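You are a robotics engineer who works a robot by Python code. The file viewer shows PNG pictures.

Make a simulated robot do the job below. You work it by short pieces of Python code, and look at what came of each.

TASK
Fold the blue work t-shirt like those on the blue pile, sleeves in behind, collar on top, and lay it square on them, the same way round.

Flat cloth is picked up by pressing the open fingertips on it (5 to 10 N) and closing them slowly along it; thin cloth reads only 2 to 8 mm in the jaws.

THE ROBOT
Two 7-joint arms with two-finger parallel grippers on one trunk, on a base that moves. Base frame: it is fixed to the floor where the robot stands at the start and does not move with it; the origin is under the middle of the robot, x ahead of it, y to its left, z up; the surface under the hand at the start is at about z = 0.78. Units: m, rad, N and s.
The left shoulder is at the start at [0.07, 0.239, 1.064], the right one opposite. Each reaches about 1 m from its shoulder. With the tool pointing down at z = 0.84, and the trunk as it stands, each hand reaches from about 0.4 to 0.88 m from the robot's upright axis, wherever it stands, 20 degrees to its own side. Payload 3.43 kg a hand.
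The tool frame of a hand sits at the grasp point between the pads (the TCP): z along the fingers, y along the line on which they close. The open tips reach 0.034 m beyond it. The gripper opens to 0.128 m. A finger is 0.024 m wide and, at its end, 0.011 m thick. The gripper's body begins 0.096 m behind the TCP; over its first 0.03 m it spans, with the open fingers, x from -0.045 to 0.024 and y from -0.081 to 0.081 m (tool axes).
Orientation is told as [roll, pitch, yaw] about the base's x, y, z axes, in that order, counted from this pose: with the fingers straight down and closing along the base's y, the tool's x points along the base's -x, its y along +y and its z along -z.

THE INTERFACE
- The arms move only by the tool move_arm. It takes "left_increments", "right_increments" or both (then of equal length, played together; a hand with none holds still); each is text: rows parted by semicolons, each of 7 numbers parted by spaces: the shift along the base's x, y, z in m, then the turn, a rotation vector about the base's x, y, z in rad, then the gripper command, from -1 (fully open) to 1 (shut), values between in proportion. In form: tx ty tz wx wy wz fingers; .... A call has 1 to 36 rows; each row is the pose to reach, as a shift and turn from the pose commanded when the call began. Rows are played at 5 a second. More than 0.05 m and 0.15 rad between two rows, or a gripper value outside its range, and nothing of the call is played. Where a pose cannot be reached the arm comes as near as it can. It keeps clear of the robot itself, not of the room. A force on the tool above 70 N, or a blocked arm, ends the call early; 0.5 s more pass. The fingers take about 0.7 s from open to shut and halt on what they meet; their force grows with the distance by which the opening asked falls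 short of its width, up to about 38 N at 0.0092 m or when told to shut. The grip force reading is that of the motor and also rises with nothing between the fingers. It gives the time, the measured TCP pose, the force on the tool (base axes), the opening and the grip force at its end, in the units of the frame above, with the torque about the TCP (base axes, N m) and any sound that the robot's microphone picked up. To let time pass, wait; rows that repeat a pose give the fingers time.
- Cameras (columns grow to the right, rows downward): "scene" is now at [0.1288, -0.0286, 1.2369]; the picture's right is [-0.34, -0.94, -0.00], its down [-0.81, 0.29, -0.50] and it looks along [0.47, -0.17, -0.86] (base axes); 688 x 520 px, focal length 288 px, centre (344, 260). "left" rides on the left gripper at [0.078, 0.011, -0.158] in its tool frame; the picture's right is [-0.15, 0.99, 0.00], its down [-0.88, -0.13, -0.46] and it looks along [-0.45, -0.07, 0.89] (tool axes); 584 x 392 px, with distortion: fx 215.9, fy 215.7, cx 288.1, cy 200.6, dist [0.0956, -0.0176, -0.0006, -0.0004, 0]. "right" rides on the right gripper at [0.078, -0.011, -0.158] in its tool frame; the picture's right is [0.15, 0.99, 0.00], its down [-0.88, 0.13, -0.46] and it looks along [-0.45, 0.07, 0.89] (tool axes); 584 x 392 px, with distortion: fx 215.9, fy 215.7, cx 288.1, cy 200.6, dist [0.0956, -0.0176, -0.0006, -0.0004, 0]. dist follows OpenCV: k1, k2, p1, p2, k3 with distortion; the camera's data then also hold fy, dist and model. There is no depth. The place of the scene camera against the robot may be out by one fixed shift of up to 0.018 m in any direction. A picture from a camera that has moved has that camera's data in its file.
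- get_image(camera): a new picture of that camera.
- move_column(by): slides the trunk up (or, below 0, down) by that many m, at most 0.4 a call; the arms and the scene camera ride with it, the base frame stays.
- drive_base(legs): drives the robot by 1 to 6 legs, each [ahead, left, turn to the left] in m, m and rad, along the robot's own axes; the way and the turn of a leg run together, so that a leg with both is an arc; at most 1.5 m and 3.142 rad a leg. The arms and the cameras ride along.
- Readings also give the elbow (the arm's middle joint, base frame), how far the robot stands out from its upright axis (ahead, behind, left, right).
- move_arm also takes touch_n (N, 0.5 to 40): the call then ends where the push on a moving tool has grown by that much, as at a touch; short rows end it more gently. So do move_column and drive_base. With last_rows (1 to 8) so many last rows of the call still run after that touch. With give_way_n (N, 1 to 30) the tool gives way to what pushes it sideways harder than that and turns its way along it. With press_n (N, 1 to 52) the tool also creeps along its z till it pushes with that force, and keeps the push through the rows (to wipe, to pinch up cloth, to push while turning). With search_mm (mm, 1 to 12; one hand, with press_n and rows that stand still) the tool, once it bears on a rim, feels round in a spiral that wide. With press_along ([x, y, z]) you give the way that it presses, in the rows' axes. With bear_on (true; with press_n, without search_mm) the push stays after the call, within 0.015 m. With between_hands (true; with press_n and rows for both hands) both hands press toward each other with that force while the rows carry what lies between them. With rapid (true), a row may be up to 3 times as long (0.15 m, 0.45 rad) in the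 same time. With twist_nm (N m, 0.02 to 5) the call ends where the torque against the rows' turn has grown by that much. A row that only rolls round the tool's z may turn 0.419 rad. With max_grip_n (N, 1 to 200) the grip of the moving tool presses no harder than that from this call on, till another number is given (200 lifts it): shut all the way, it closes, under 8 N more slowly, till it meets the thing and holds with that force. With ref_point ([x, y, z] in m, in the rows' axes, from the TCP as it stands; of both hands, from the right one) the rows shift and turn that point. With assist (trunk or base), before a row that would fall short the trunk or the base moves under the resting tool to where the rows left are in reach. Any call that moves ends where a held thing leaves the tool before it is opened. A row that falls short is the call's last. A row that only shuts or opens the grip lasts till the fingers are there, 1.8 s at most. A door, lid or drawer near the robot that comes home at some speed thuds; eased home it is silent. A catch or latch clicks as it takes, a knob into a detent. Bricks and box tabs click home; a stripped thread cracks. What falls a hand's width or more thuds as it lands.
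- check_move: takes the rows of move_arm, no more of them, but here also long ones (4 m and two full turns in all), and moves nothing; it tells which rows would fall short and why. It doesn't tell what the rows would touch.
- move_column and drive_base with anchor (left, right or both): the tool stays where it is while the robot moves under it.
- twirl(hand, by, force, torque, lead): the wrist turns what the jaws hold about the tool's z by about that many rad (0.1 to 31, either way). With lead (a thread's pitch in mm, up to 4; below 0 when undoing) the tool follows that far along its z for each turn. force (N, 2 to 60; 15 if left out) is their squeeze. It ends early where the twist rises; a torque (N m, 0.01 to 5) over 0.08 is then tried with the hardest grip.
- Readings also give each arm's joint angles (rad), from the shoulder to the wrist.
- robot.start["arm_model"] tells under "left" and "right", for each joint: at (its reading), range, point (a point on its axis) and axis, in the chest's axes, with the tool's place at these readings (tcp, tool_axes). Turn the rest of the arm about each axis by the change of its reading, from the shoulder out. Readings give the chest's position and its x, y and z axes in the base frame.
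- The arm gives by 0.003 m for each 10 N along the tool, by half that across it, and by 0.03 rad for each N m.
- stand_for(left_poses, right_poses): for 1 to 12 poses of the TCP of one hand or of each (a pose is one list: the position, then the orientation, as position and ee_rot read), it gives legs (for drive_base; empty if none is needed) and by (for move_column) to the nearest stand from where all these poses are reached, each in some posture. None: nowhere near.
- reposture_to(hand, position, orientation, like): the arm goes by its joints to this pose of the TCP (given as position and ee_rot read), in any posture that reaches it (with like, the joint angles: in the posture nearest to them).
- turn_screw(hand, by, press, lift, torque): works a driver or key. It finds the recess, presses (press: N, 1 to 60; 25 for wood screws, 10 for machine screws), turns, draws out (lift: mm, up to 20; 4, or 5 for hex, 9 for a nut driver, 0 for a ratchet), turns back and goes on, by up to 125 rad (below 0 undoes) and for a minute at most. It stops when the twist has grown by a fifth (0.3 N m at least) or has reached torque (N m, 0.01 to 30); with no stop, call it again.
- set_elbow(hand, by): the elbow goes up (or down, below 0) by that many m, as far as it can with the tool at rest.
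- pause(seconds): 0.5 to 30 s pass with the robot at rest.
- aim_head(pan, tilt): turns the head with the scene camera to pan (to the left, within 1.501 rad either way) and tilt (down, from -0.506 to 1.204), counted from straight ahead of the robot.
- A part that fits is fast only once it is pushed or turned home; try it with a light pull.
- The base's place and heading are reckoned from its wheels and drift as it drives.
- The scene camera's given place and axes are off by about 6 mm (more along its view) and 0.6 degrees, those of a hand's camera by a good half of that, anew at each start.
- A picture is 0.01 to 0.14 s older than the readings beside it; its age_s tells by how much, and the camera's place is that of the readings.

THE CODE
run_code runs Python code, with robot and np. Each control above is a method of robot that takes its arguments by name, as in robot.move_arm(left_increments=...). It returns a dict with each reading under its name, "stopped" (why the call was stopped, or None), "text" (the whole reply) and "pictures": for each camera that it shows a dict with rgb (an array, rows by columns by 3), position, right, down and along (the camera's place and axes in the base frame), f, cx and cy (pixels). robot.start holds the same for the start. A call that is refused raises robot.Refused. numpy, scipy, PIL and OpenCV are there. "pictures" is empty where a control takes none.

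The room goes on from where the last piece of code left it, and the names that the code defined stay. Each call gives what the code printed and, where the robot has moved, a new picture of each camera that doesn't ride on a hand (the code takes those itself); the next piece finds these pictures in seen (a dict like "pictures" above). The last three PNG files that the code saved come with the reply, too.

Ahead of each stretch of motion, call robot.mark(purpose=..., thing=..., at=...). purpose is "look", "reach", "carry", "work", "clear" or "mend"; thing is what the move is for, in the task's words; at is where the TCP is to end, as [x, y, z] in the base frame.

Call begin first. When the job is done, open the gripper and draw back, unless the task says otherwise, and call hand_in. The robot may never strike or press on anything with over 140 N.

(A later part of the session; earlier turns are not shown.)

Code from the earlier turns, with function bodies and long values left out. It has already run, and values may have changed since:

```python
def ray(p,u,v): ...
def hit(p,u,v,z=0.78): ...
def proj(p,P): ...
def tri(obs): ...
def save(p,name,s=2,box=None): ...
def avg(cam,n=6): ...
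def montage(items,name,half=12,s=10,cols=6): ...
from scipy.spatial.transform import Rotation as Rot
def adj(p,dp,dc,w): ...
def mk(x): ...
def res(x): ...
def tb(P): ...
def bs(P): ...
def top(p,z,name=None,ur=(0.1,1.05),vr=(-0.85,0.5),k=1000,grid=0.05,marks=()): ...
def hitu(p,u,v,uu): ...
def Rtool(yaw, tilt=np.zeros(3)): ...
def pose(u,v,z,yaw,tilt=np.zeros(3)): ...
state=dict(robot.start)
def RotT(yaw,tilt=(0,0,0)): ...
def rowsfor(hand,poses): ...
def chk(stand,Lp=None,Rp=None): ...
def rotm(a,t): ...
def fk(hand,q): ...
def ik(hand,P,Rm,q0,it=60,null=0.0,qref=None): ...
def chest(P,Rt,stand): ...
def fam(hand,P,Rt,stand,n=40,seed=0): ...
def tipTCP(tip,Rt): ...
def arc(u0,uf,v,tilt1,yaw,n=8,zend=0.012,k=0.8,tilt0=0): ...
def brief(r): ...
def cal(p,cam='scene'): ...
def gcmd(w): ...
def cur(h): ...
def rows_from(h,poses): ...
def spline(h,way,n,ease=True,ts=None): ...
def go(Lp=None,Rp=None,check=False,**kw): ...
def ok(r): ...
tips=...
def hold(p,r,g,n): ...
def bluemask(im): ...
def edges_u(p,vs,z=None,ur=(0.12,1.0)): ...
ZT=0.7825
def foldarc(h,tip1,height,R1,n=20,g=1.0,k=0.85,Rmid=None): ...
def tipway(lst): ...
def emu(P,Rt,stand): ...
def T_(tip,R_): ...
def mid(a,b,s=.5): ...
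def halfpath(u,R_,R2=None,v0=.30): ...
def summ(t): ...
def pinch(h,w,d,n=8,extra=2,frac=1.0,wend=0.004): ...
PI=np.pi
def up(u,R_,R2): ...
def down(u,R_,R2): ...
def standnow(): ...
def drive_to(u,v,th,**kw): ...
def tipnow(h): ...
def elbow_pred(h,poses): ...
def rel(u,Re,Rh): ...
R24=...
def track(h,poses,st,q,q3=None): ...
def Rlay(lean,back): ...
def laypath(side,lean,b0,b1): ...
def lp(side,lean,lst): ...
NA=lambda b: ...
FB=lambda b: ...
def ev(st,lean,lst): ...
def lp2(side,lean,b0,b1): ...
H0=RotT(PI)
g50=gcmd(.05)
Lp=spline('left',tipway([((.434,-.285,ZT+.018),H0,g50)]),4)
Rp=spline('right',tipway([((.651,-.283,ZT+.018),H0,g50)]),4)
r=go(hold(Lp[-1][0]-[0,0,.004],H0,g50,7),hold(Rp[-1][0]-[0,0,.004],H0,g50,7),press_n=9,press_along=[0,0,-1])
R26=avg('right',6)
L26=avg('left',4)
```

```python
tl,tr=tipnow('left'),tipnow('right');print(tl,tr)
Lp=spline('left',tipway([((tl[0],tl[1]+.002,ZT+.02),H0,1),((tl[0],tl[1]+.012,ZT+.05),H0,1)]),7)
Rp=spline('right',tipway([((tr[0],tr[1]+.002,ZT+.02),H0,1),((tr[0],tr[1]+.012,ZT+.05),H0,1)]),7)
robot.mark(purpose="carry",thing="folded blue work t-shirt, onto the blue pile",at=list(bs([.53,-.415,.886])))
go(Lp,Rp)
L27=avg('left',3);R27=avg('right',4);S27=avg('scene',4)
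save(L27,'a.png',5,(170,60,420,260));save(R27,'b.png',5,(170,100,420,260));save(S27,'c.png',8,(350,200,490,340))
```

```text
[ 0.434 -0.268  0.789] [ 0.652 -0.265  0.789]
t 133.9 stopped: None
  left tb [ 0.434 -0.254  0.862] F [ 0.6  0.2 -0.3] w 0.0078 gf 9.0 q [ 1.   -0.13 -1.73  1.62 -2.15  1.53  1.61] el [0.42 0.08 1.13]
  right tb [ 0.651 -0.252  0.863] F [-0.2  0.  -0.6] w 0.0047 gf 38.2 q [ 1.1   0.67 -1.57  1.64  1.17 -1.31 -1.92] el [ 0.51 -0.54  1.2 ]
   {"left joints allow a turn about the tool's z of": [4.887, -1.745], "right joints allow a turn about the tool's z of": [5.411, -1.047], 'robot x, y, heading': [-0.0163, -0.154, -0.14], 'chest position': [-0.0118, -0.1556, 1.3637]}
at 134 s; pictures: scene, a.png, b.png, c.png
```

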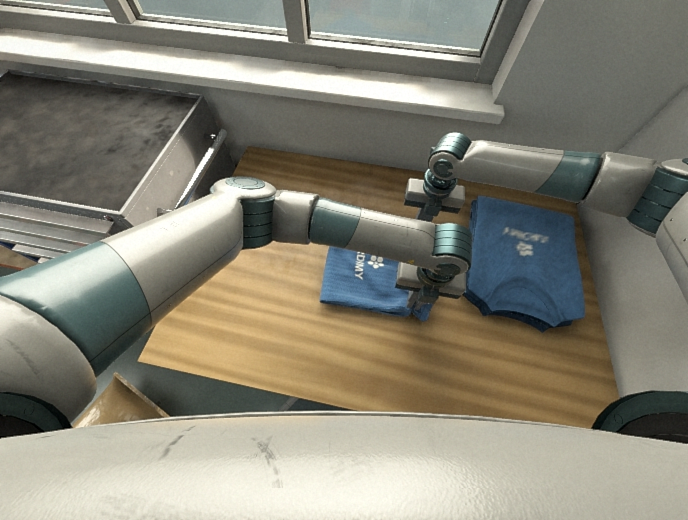

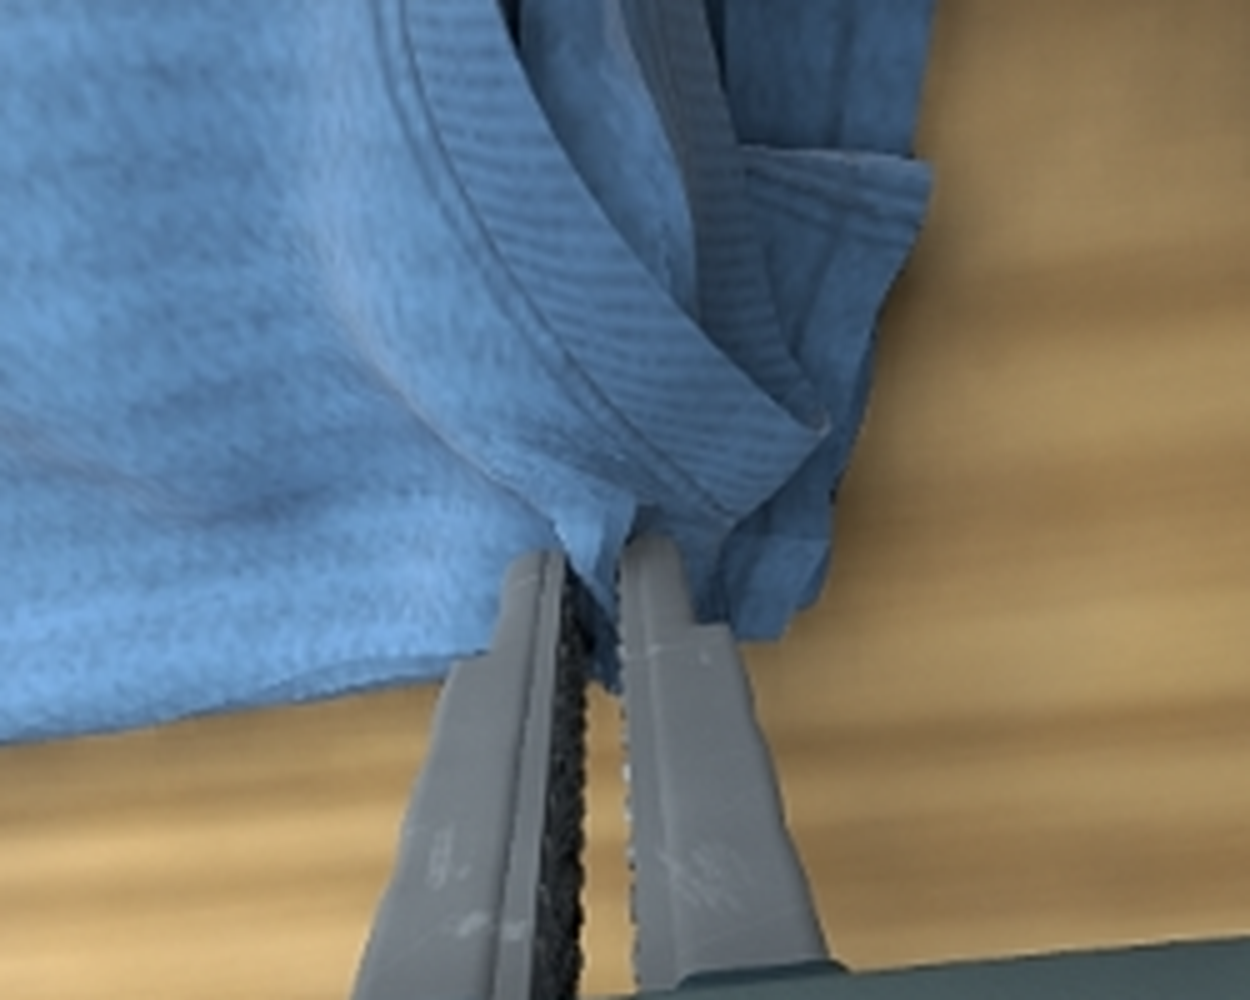

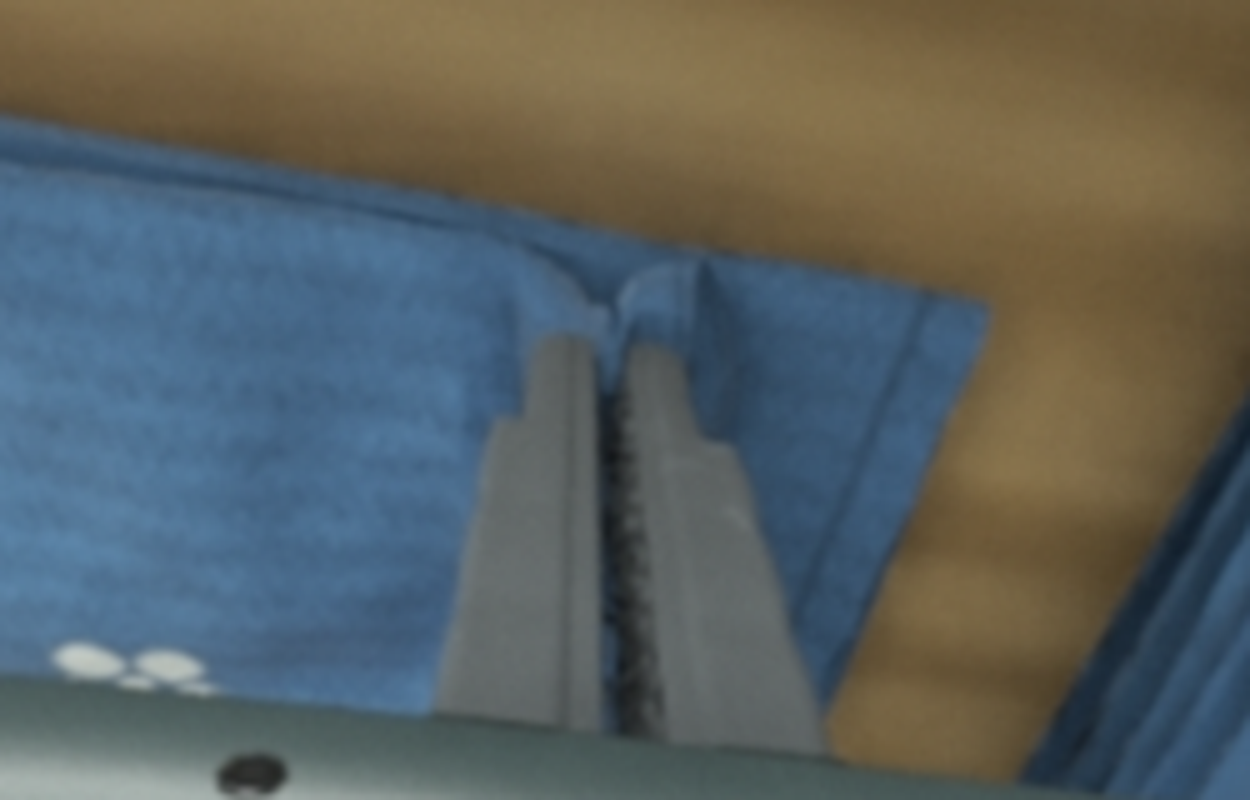

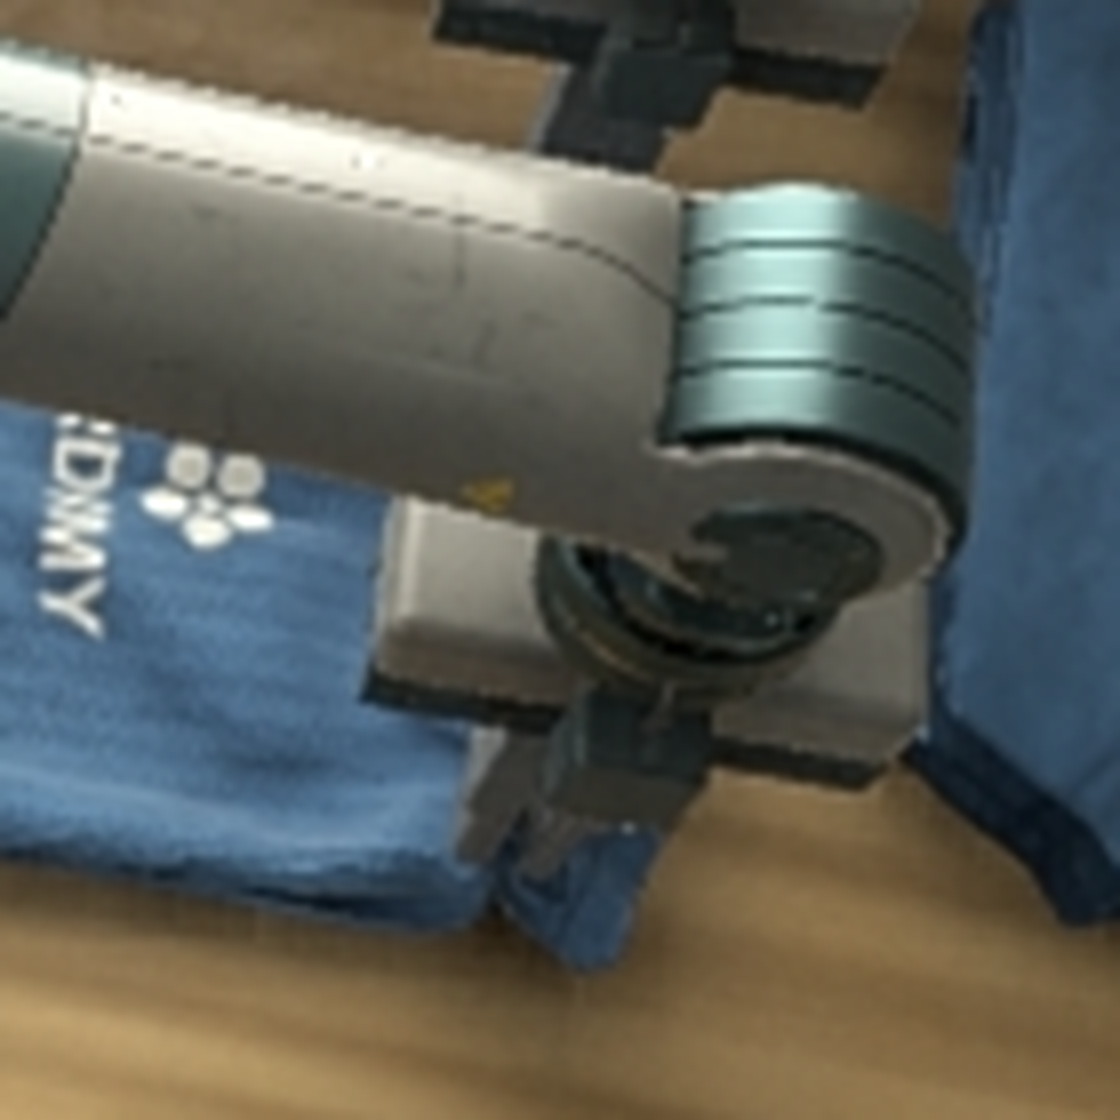

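```python
Ht=Rot.from_rotvec([.07,0,0])*H0;g64=gcmd(.064)
robot.mark(purpose="mend",thing="folded blue work t-shirt: far hem corner missed by the pinch",at=list(bs([.66,-.284,.822])))
ts_=[.3,.6,.8,1]
Lp=spline('left',tipway([((tl[0],tl[1]+.004,ZT+.016),H0,1)]*4),12,ts=ts_,ease=False)
Rp=spline('right',tipway([((.653,-.253,ZT+.018),H0,1),((.655,-.272,ZT+.026),Ht,gcmd(.04)),((.66,-.282,ZT+.03),Ht,g64),((.661,-.282,ZT+.024),Ht,g64)]),12,ts=ts_,ease=False)
go(Lp,Rp)
R28=avg('right',5)
top(cal(R28,'right'),0.79,'a.png',ur=(0.55,0.79),vr=(-0.42,-0.15),k=3200,marks=[(u,v-.007) for u,v in tips('right')]);save(R28,'b.png',5,(170,100,420,260))
```

```text
t 136.9 stopped: None
  left tb [ 0.434 -0.263  0.833] F [1.  0.9 1.2] w 0.0078 gf 8.6 q [ 0.96 -0.15 -1.76  1.55 -2.18  1.48  1.59] el [0.41 0.07 1.12]
  right tb [ 0.661 -0.284  0.84 ] F [ 0.1 -0.3 -0.1] w 0.064 gf 0.1 q [ 1.05  0.73 -1.55  1.59  1.19 -1.2  -2.03] el [ 0.49 -0.57  1.19]
   {"left joints allow a turn about the tool's z of": [4.712, -1.745], "right joints allow a turn about the tool's z of": [5.76, -1.047], 'robot x, y, heading': [-0.0163, -0.154, -0.14], 'chest position': [-0.012, -0.1558, 1.3637]}
at 137 s; pictures: scene, a.png, b.png
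```

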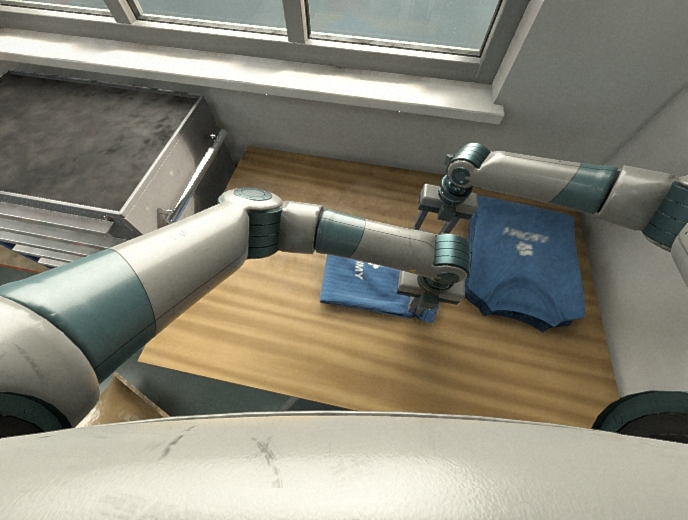

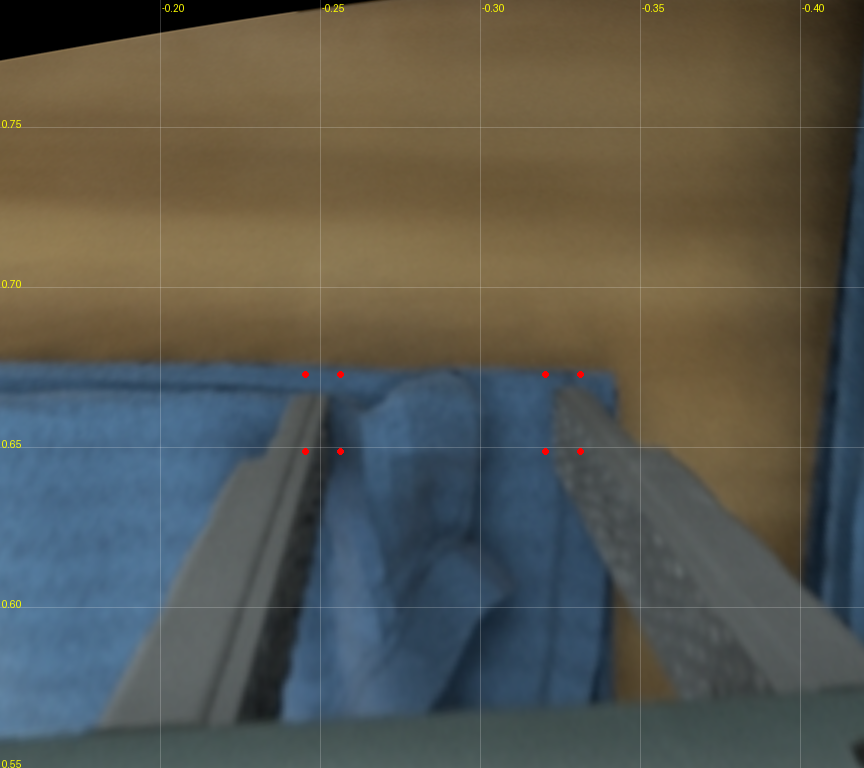

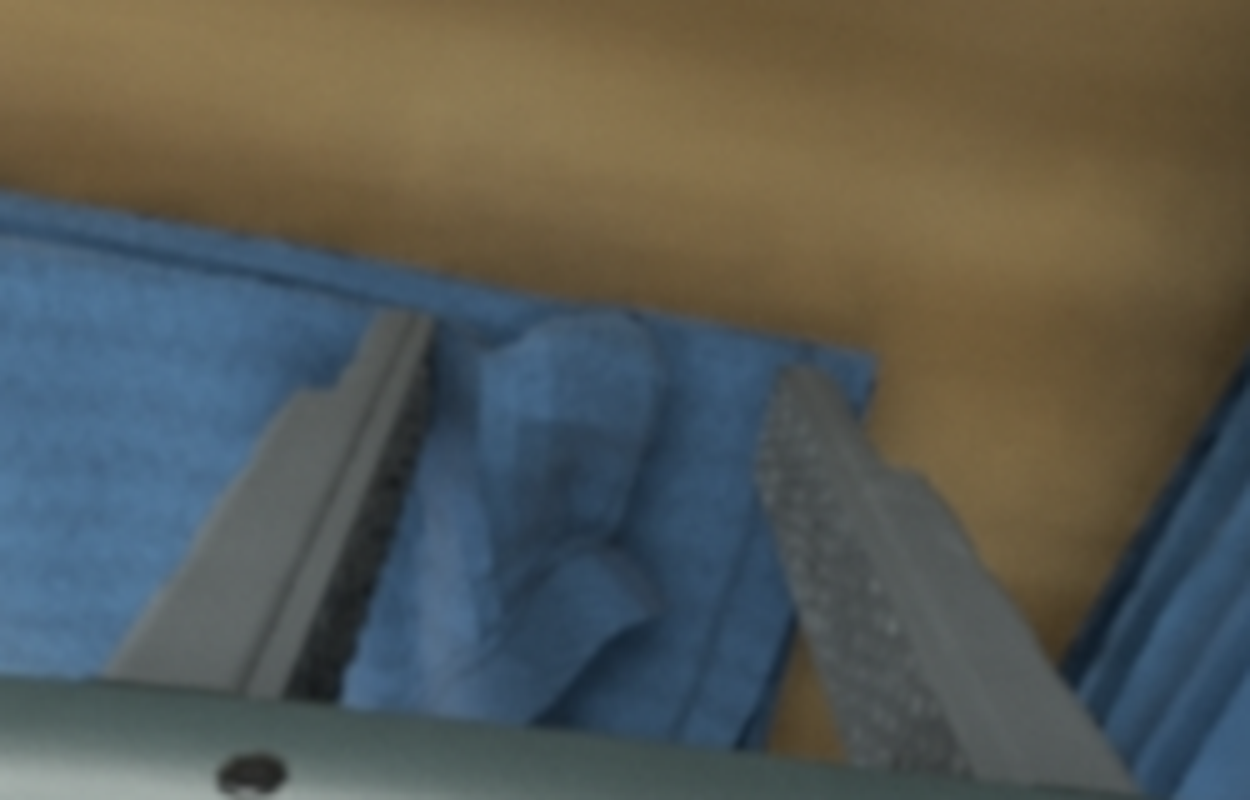

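```python
P=tipTCP((.661,-.285,ZT+.011),Ht)
r=go(None,[((cur('right')[0]+P)/2,Ht,g64)]+hold(P,Ht,g64,8),press_n=10,press_along=[0,0,-1])
print(r['right_torque'])
if r['stopped'] is None and state['right_force'][2]>5:
    go(None,pinch('right',.064,[0,1,0],n=9,wend=.011,extra=2),press_n=10,press_along=[0,0,-1])
R29=avg('right',5)
top(cal(R29,'right'),0.79,'a.png',ur=(0.55,0.79),vr=(-0.42,-0.15),k=3200);save(R29,'b.png',5,(170,100,420,260));save(avg('left',3),'c.png',5,(170,30,420,260))
```

```text
t 139.0 stopped: None
  left tb [ 0.434 -0.263  0.833] F [0.6 0.7 1.2] w 0.0078 gf 8.9 q [ 0.96 -0.15 -1.76  1.54 -2.18  1.48  1.58] el [0.41 0.07 1.12]
  right tb [ 0.662 -0.287  0.822] F [-1.3 -0.5  9.2] w 0.064 gf 0.0 q [ 1.02  0.72 -1.55  1.54  1.19 -1.17 -2.06] el [ 0.49 -0.57  1.18]
   {"right joints allow a turn about the tool's z of": [5.76, -0.873], 'robot x, y, heading': [-0.0163, -0.154, -0.14], 'chest position': [-0.0132, -0.1552, 1.3637]}
[-0.07, 0.2, -0.01]
t 141.5 stopped: None
  left tb [ 0.434 -0.263  0.833] F [0.8 0.6 1.2] w 0.0078 gf 8.7 q [ 0.96 -0.15 -1.76  1.55 -2.18  1.48  1.58] el [0.41 0.07 1.12]
  right tb [ 0.662 -0.262  0.821] F [-0.1 -3.2  8.7] w 0.0086 gf 32.8 q [ 1.02  0.67 -1.55  1.53  1.17 -1.18 -2.03] el [ 0.5  -0.55  1.18]
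   {"right joints allow a turn about the tool's z of": [5.585, -1.047], 'robot x, y, heading': [-0.0163, -0.154, -0.14], 'chest position': [-0.0133, -0.1555, 1.3637]}
at 144 s; pictures: scene, a.png, b.png, c.png
```

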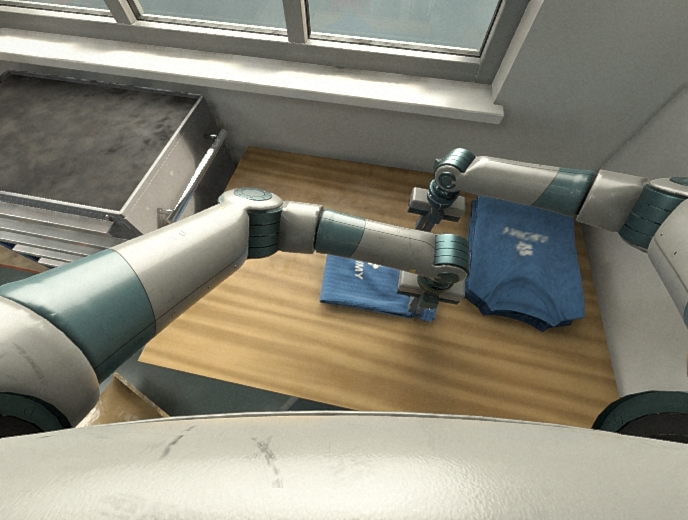

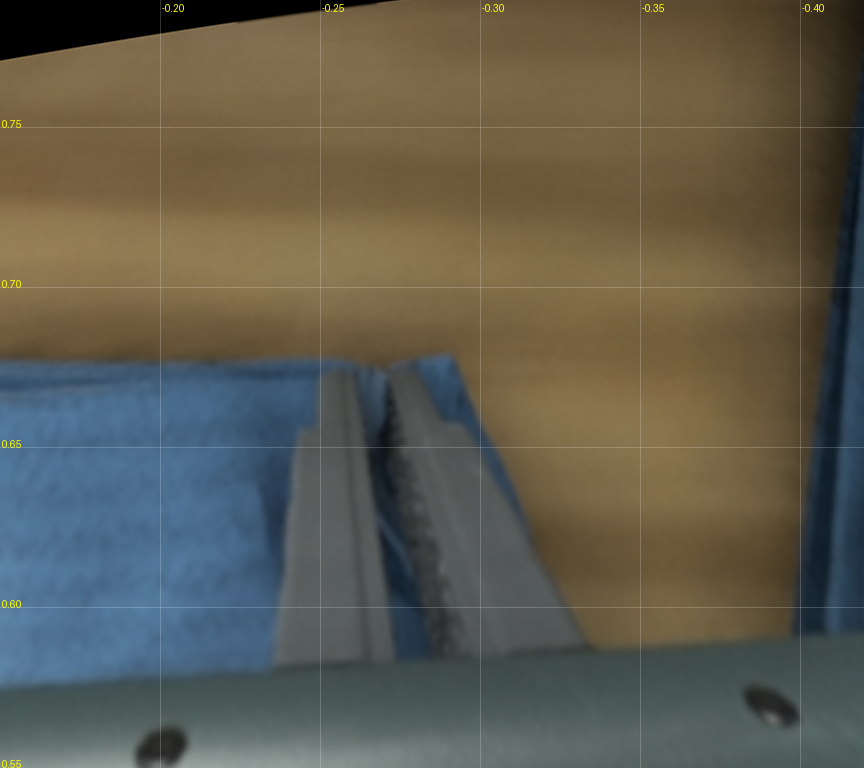

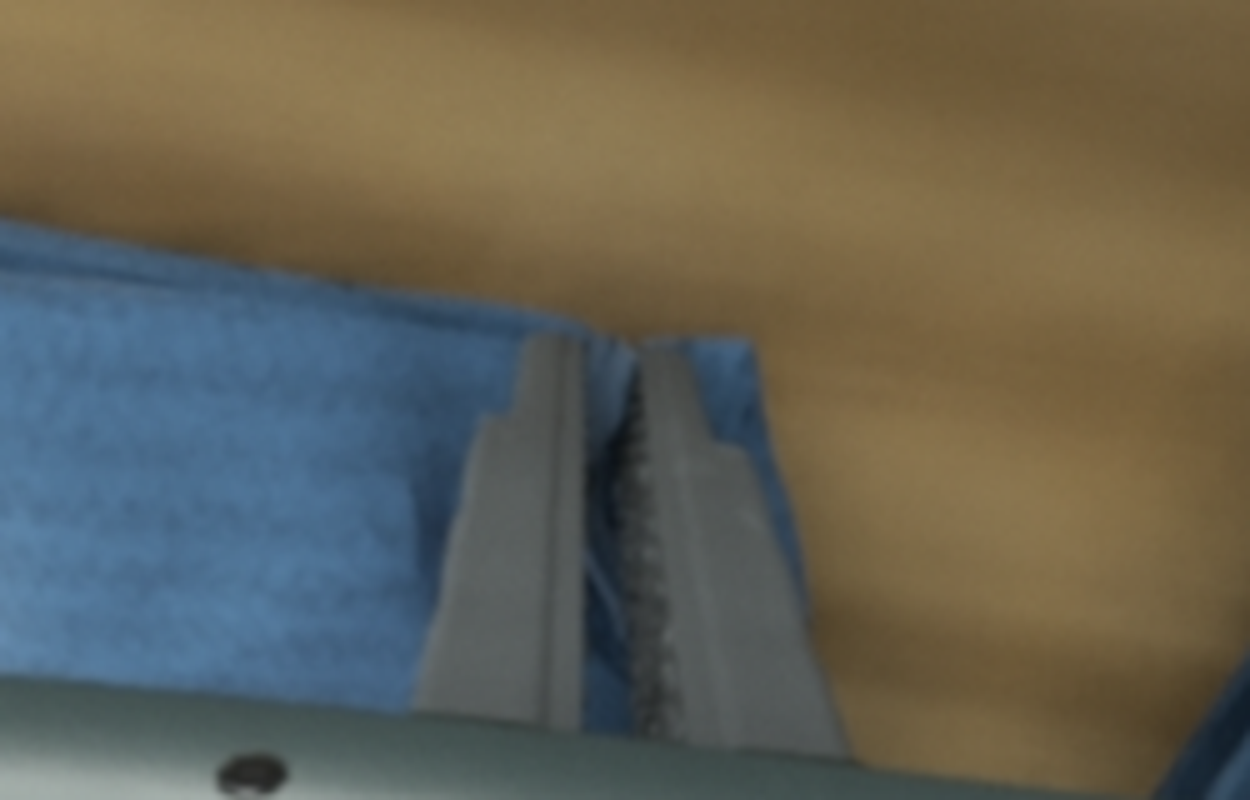

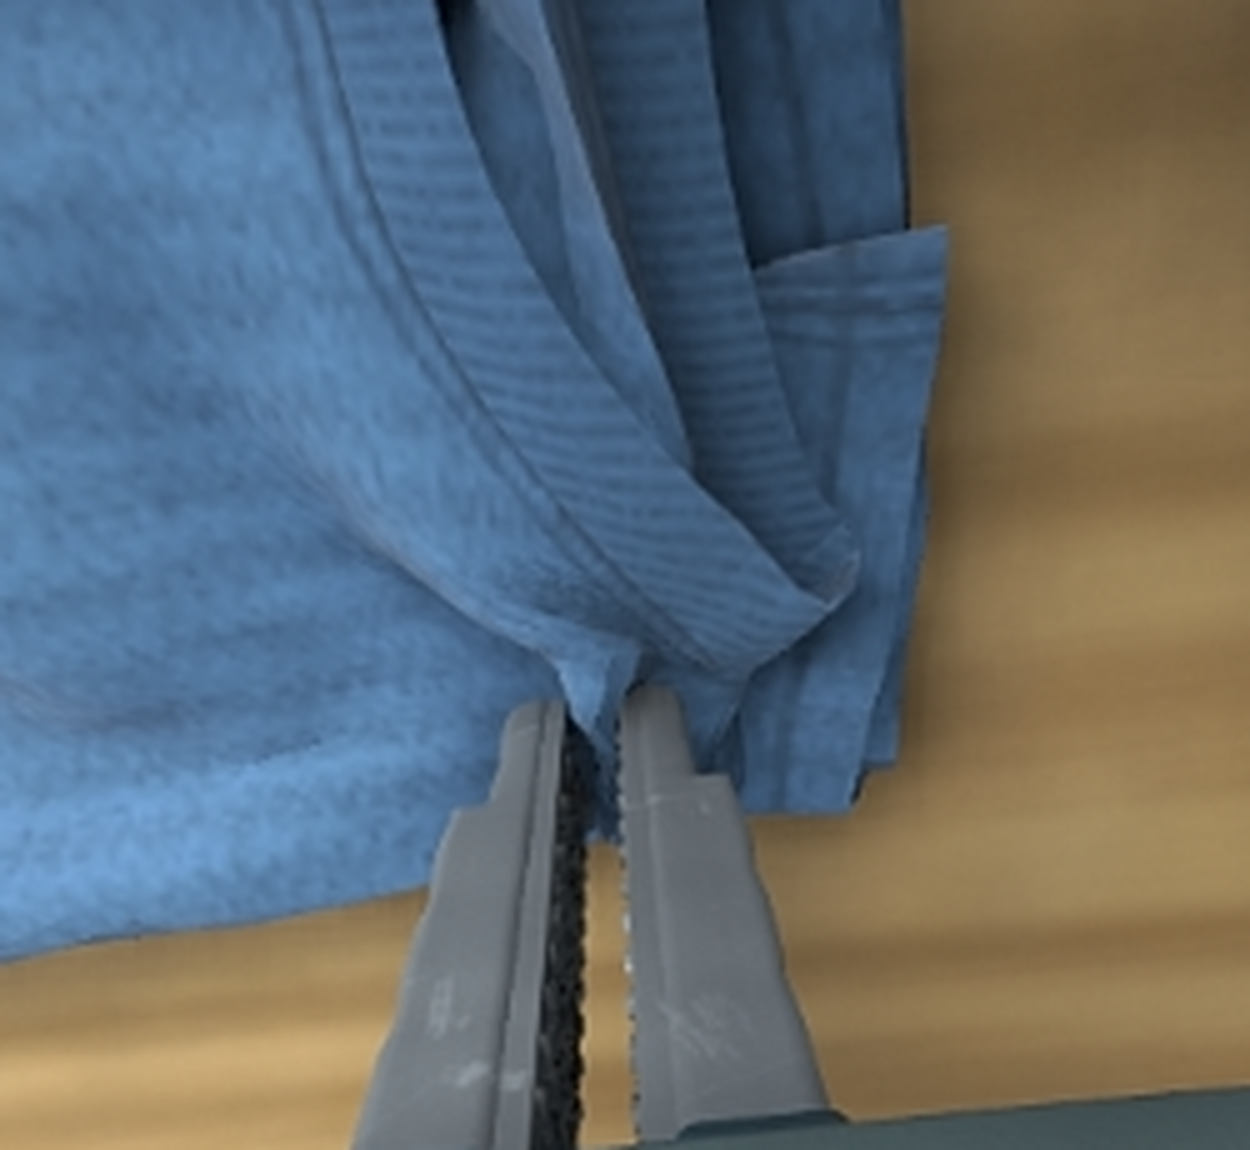

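```python
p,r0=cur('left')
r=go(hold(p,H0,1.0,1),None,max_grip_n=32)
L30=avg('left',3);top(cal(L30,'left'),0.79,'a.png',ur=(0.36,0.6),vr=(-0.42,-0.15),k=3200)
print(r['text'])
```

```text
t 146.1 stopped: None
  left tb [ 0.435 -0.264  0.833] F [0.3 0.  0.8] w 0.0062 gf 34.5 q [ 0.96 -0.15 -1.76  1.54 -2.18  1.48  1.58] el [0.41 0.07 1.12]
  right tb [ 0.662 -0.261  0.821] F [-0.6 -3.5  8.7] w 0.0086 gf 33.1 q [ 1.02  0.67 -1.55  1.53  1.17 -1.18 -2.03] el [ 0.5  -0.55  1.18]
   {"left joints allow a turn about the tool's z of": [4.712, -1.745], 'robot x, y, heading': [-0.0163, -0.154, -0.14], 'chest position': [-0.0131, -0.1556, 1.3637]}
time_s: 146.1
left_position: [0.323, -0.3926, 0.8331]
left_ee_rot: [0.003, -0.002, 2.8]
left_force: [0.3, -0.1, 0.8]
left_torque: [-0.07, 0.0, -0.01]
left_gripper_width: 0.0062
left_gripper_force: 34.5
left_joint angles: [0.958, -0.15, -1.761, 1.541, -2.176, 1.48, 1.576]
left_elbow: [0.408, -0.067, 1.118]
right_position: [0.5383, -0.465, 0.8213]
right_ee_rot: [-0.07, -0.002, 2.806]
right_force: [-1.7, -3.1, 8.7]
right_torque: [0.09, 0.07, 0.09]
right_gripper_width: 0.0086
right_gripper_force: 33.1
right_joint angles: [1.025, 0.672, -1.548, 1.531, 1.173, -1.182, -2.032]
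right_elbow: [0.287, -0.68, 1.18]
left joints allow a turn about the tool's z of: [4.712, -1.745]
trunk travel left (down, up): [-0.845, 0.095]
robot x, y, heading: [-0.0163, -0.154, -0.14]
stands out: [0.69, 0.3, 0.3, 0.56]
chest position: [-0.0131, -0.1556, 1.3637]
chest axes: [[0.9904, -0.1379, -0.003], [0.1379, 0.9904, 0.0017], [0.0028, -0.0021, 1.0]]
head pan, tilt: [-0.002, 1.082]
at 147 s; pictures: scene, a.png
```

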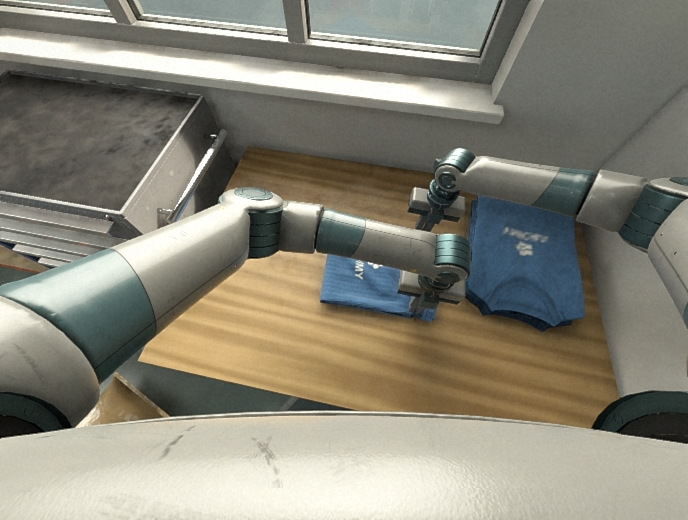

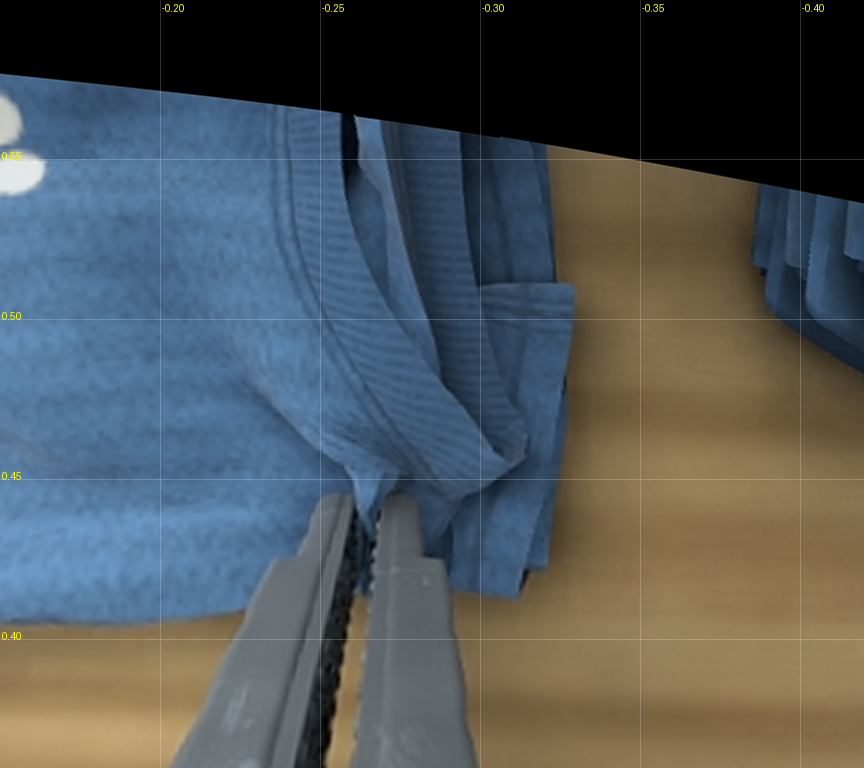

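```python
tl,tr=tipnow('left'),tipnow('right');print(tl,tr)
robot.mark(purpose="carry",thing="folded blue work t-shirt, onto the blue pile",at=list(bs([.53,-.415,.886])))
Lp=spline('left',tipway([((tl[0],-.258,ZT+.035),H0,1),((tl[0],-.215,ZT+.11),H0,1)]),9)
Rp=spline('right',tipway([((tr[0],-.255,ZT+.035),Ht,1),((tr[0],-.212,ZT+.11),H0,1)]),9)
go(Lp,Rp)
L31=avg('left',3);R31=avg('right',4);S31=avg('scene',4)
save(L31,'a.png',4,(120,0,450,260));save(R31,'b.png',5,(170,100,420,260));save(S31,'c.png',7,(310,190,490,340))
```

```text
[ 0.434 -0.264  0.799] [ 0.662 -0.259  0.787]
t 149.3 stopped: None
  left tb [ 0.434 -0.215  0.926] F [ 0.4  0.4 -0.2] w 0.0062 gf 34.4 q [ 1.08 -0.04 -1.66  1.81 -2.06  1.63  1.67] el [0.43 0.12 1.16]
  right tb [ 0.661 -0.212  0.923] F [-0.4 -0.4 -1.1] w 0.0082 gf 31.1 q [ 1.17  0.61 -1.52  1.67  1.22 -1.42 -1.88] el [ 0.53 -0.52  1.22]
   {"left joints allow a turn about the tool's z of": [4.887, -1.571], "right joints allow a turn about the tool's z of": [5.236, -1.047], 'robot x, y, heading': [-0.0163, -0.154, -0.14], 'chest position': [-0.0115, -0.1551, 1.3637]}
at 150 s; pictures: scene, a.png, b.png, c.png
```

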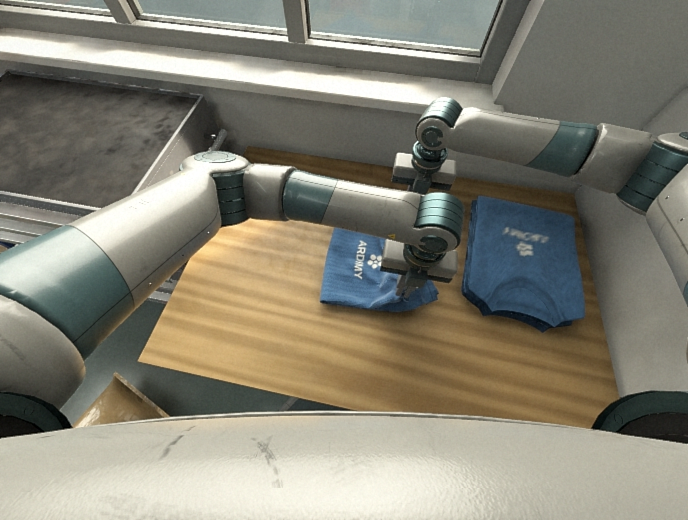

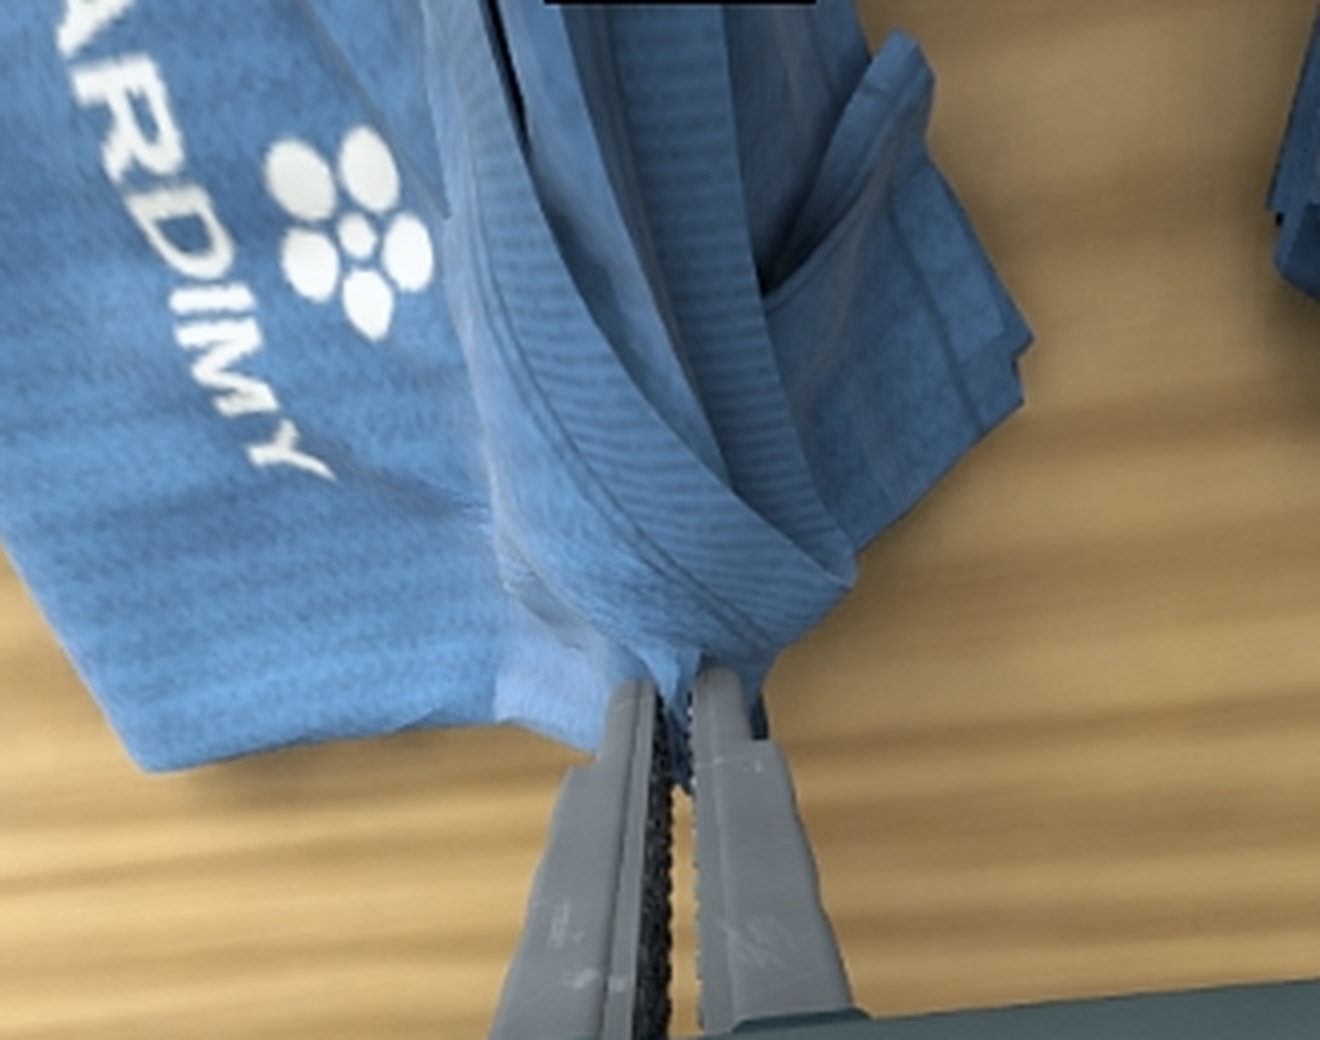

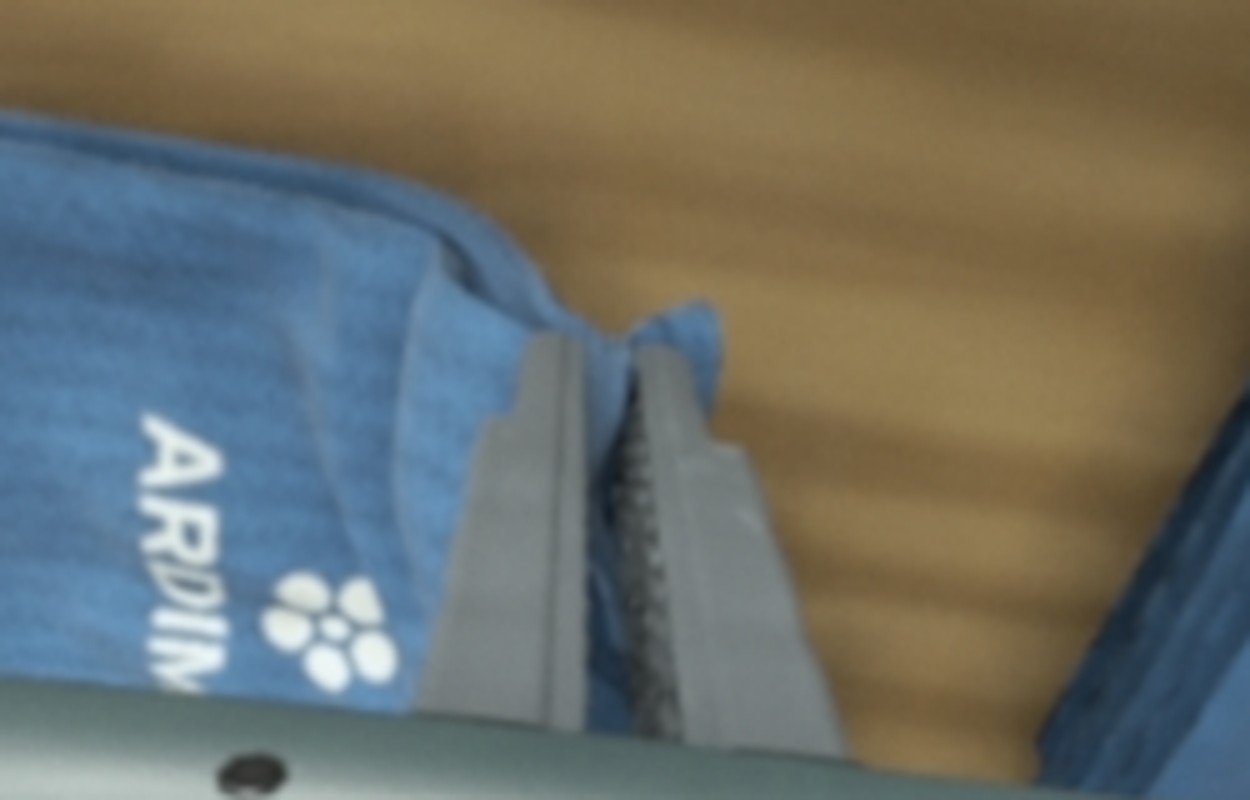

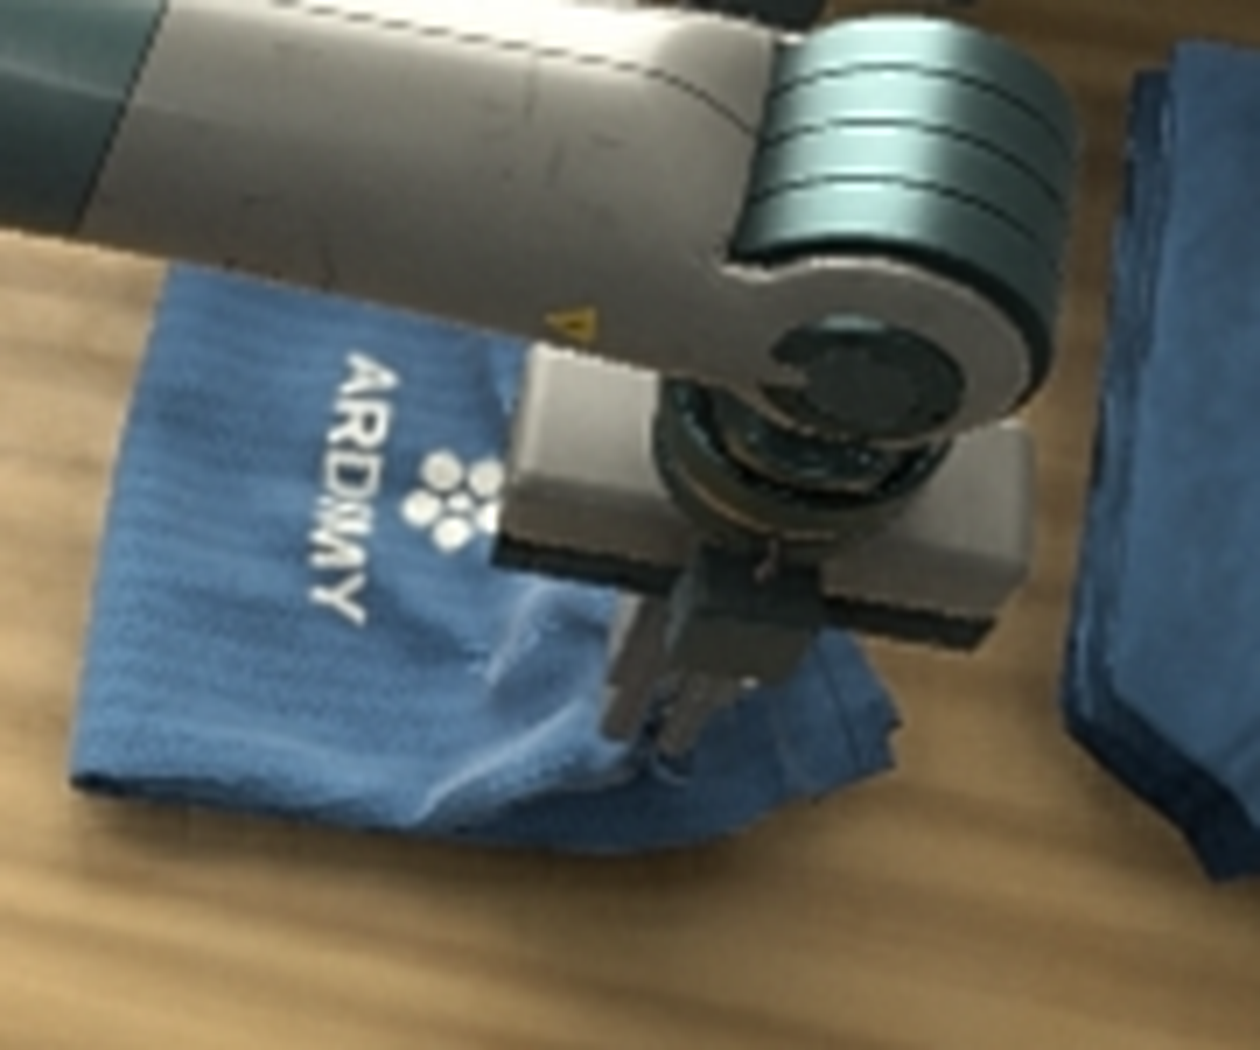

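```python
robot.mark(purpose="mend",thing="folded blue work t-shirt: near hem corner missed by the pinch",at=list(bs([.43,-.285,.822])))
Lp=spline('left',tipway([((tl[0],-.25,ZT+.05),H0,1),((tl[0],-.26,ZT+.03),H0,1)]),9)
Rp=spline('right',tipway([((tr[0],-.255,ZT+.035),H0,1),((tr[0],-.262,ZT+.009),H0,1)]),9)
go(Lp,Rp)
L32=avg('left',3);S32=avg('scene',4);R32=avg('right',3)
top(cal(L32,'left'),0.787,'a.png',ur=(0.36,0.6),vr=(-0.42,-0.1),k=3200);save(S32,'b.png',7,(310,190,490,340));top(cal(R32,'right'),0.79,'c.png',ur=(0.55,0.79),vr=(-0.42,0.03),k=2400)
```

```text
t 151.9 stopped: None
  left tb [ 0.434 -0.26   0.846] F [0.8 0.6 0.6] w 0.0062 gf 33.8 q [ 0.97 -0.14 -1.75  1.58 -2.18  1.51  1.6 ] el [0.41 0.08 1.12]
  right tb [ 0.662 -0.262  0.827] F [-0.5 -1.3  3.6] w 0.0082 gf 30.4 q [ 1.05  0.65 -1.57  1.53  1.15 -1.25 -1.98] el [ 0.5  -0.54  1.18]
   {"left joints allow a turn about the tool's z of": [4.712, -1.745], "right joints allow a turn about the tool's z of": [5.585, -1.047], 'robot x, y, heading': [-0.0163, -0.154, -0.14], 'chest position': [-0.0125, -0.1556, 1.3642]}
at 152 s; pictures: scene, a.png, b.png, c.png
```

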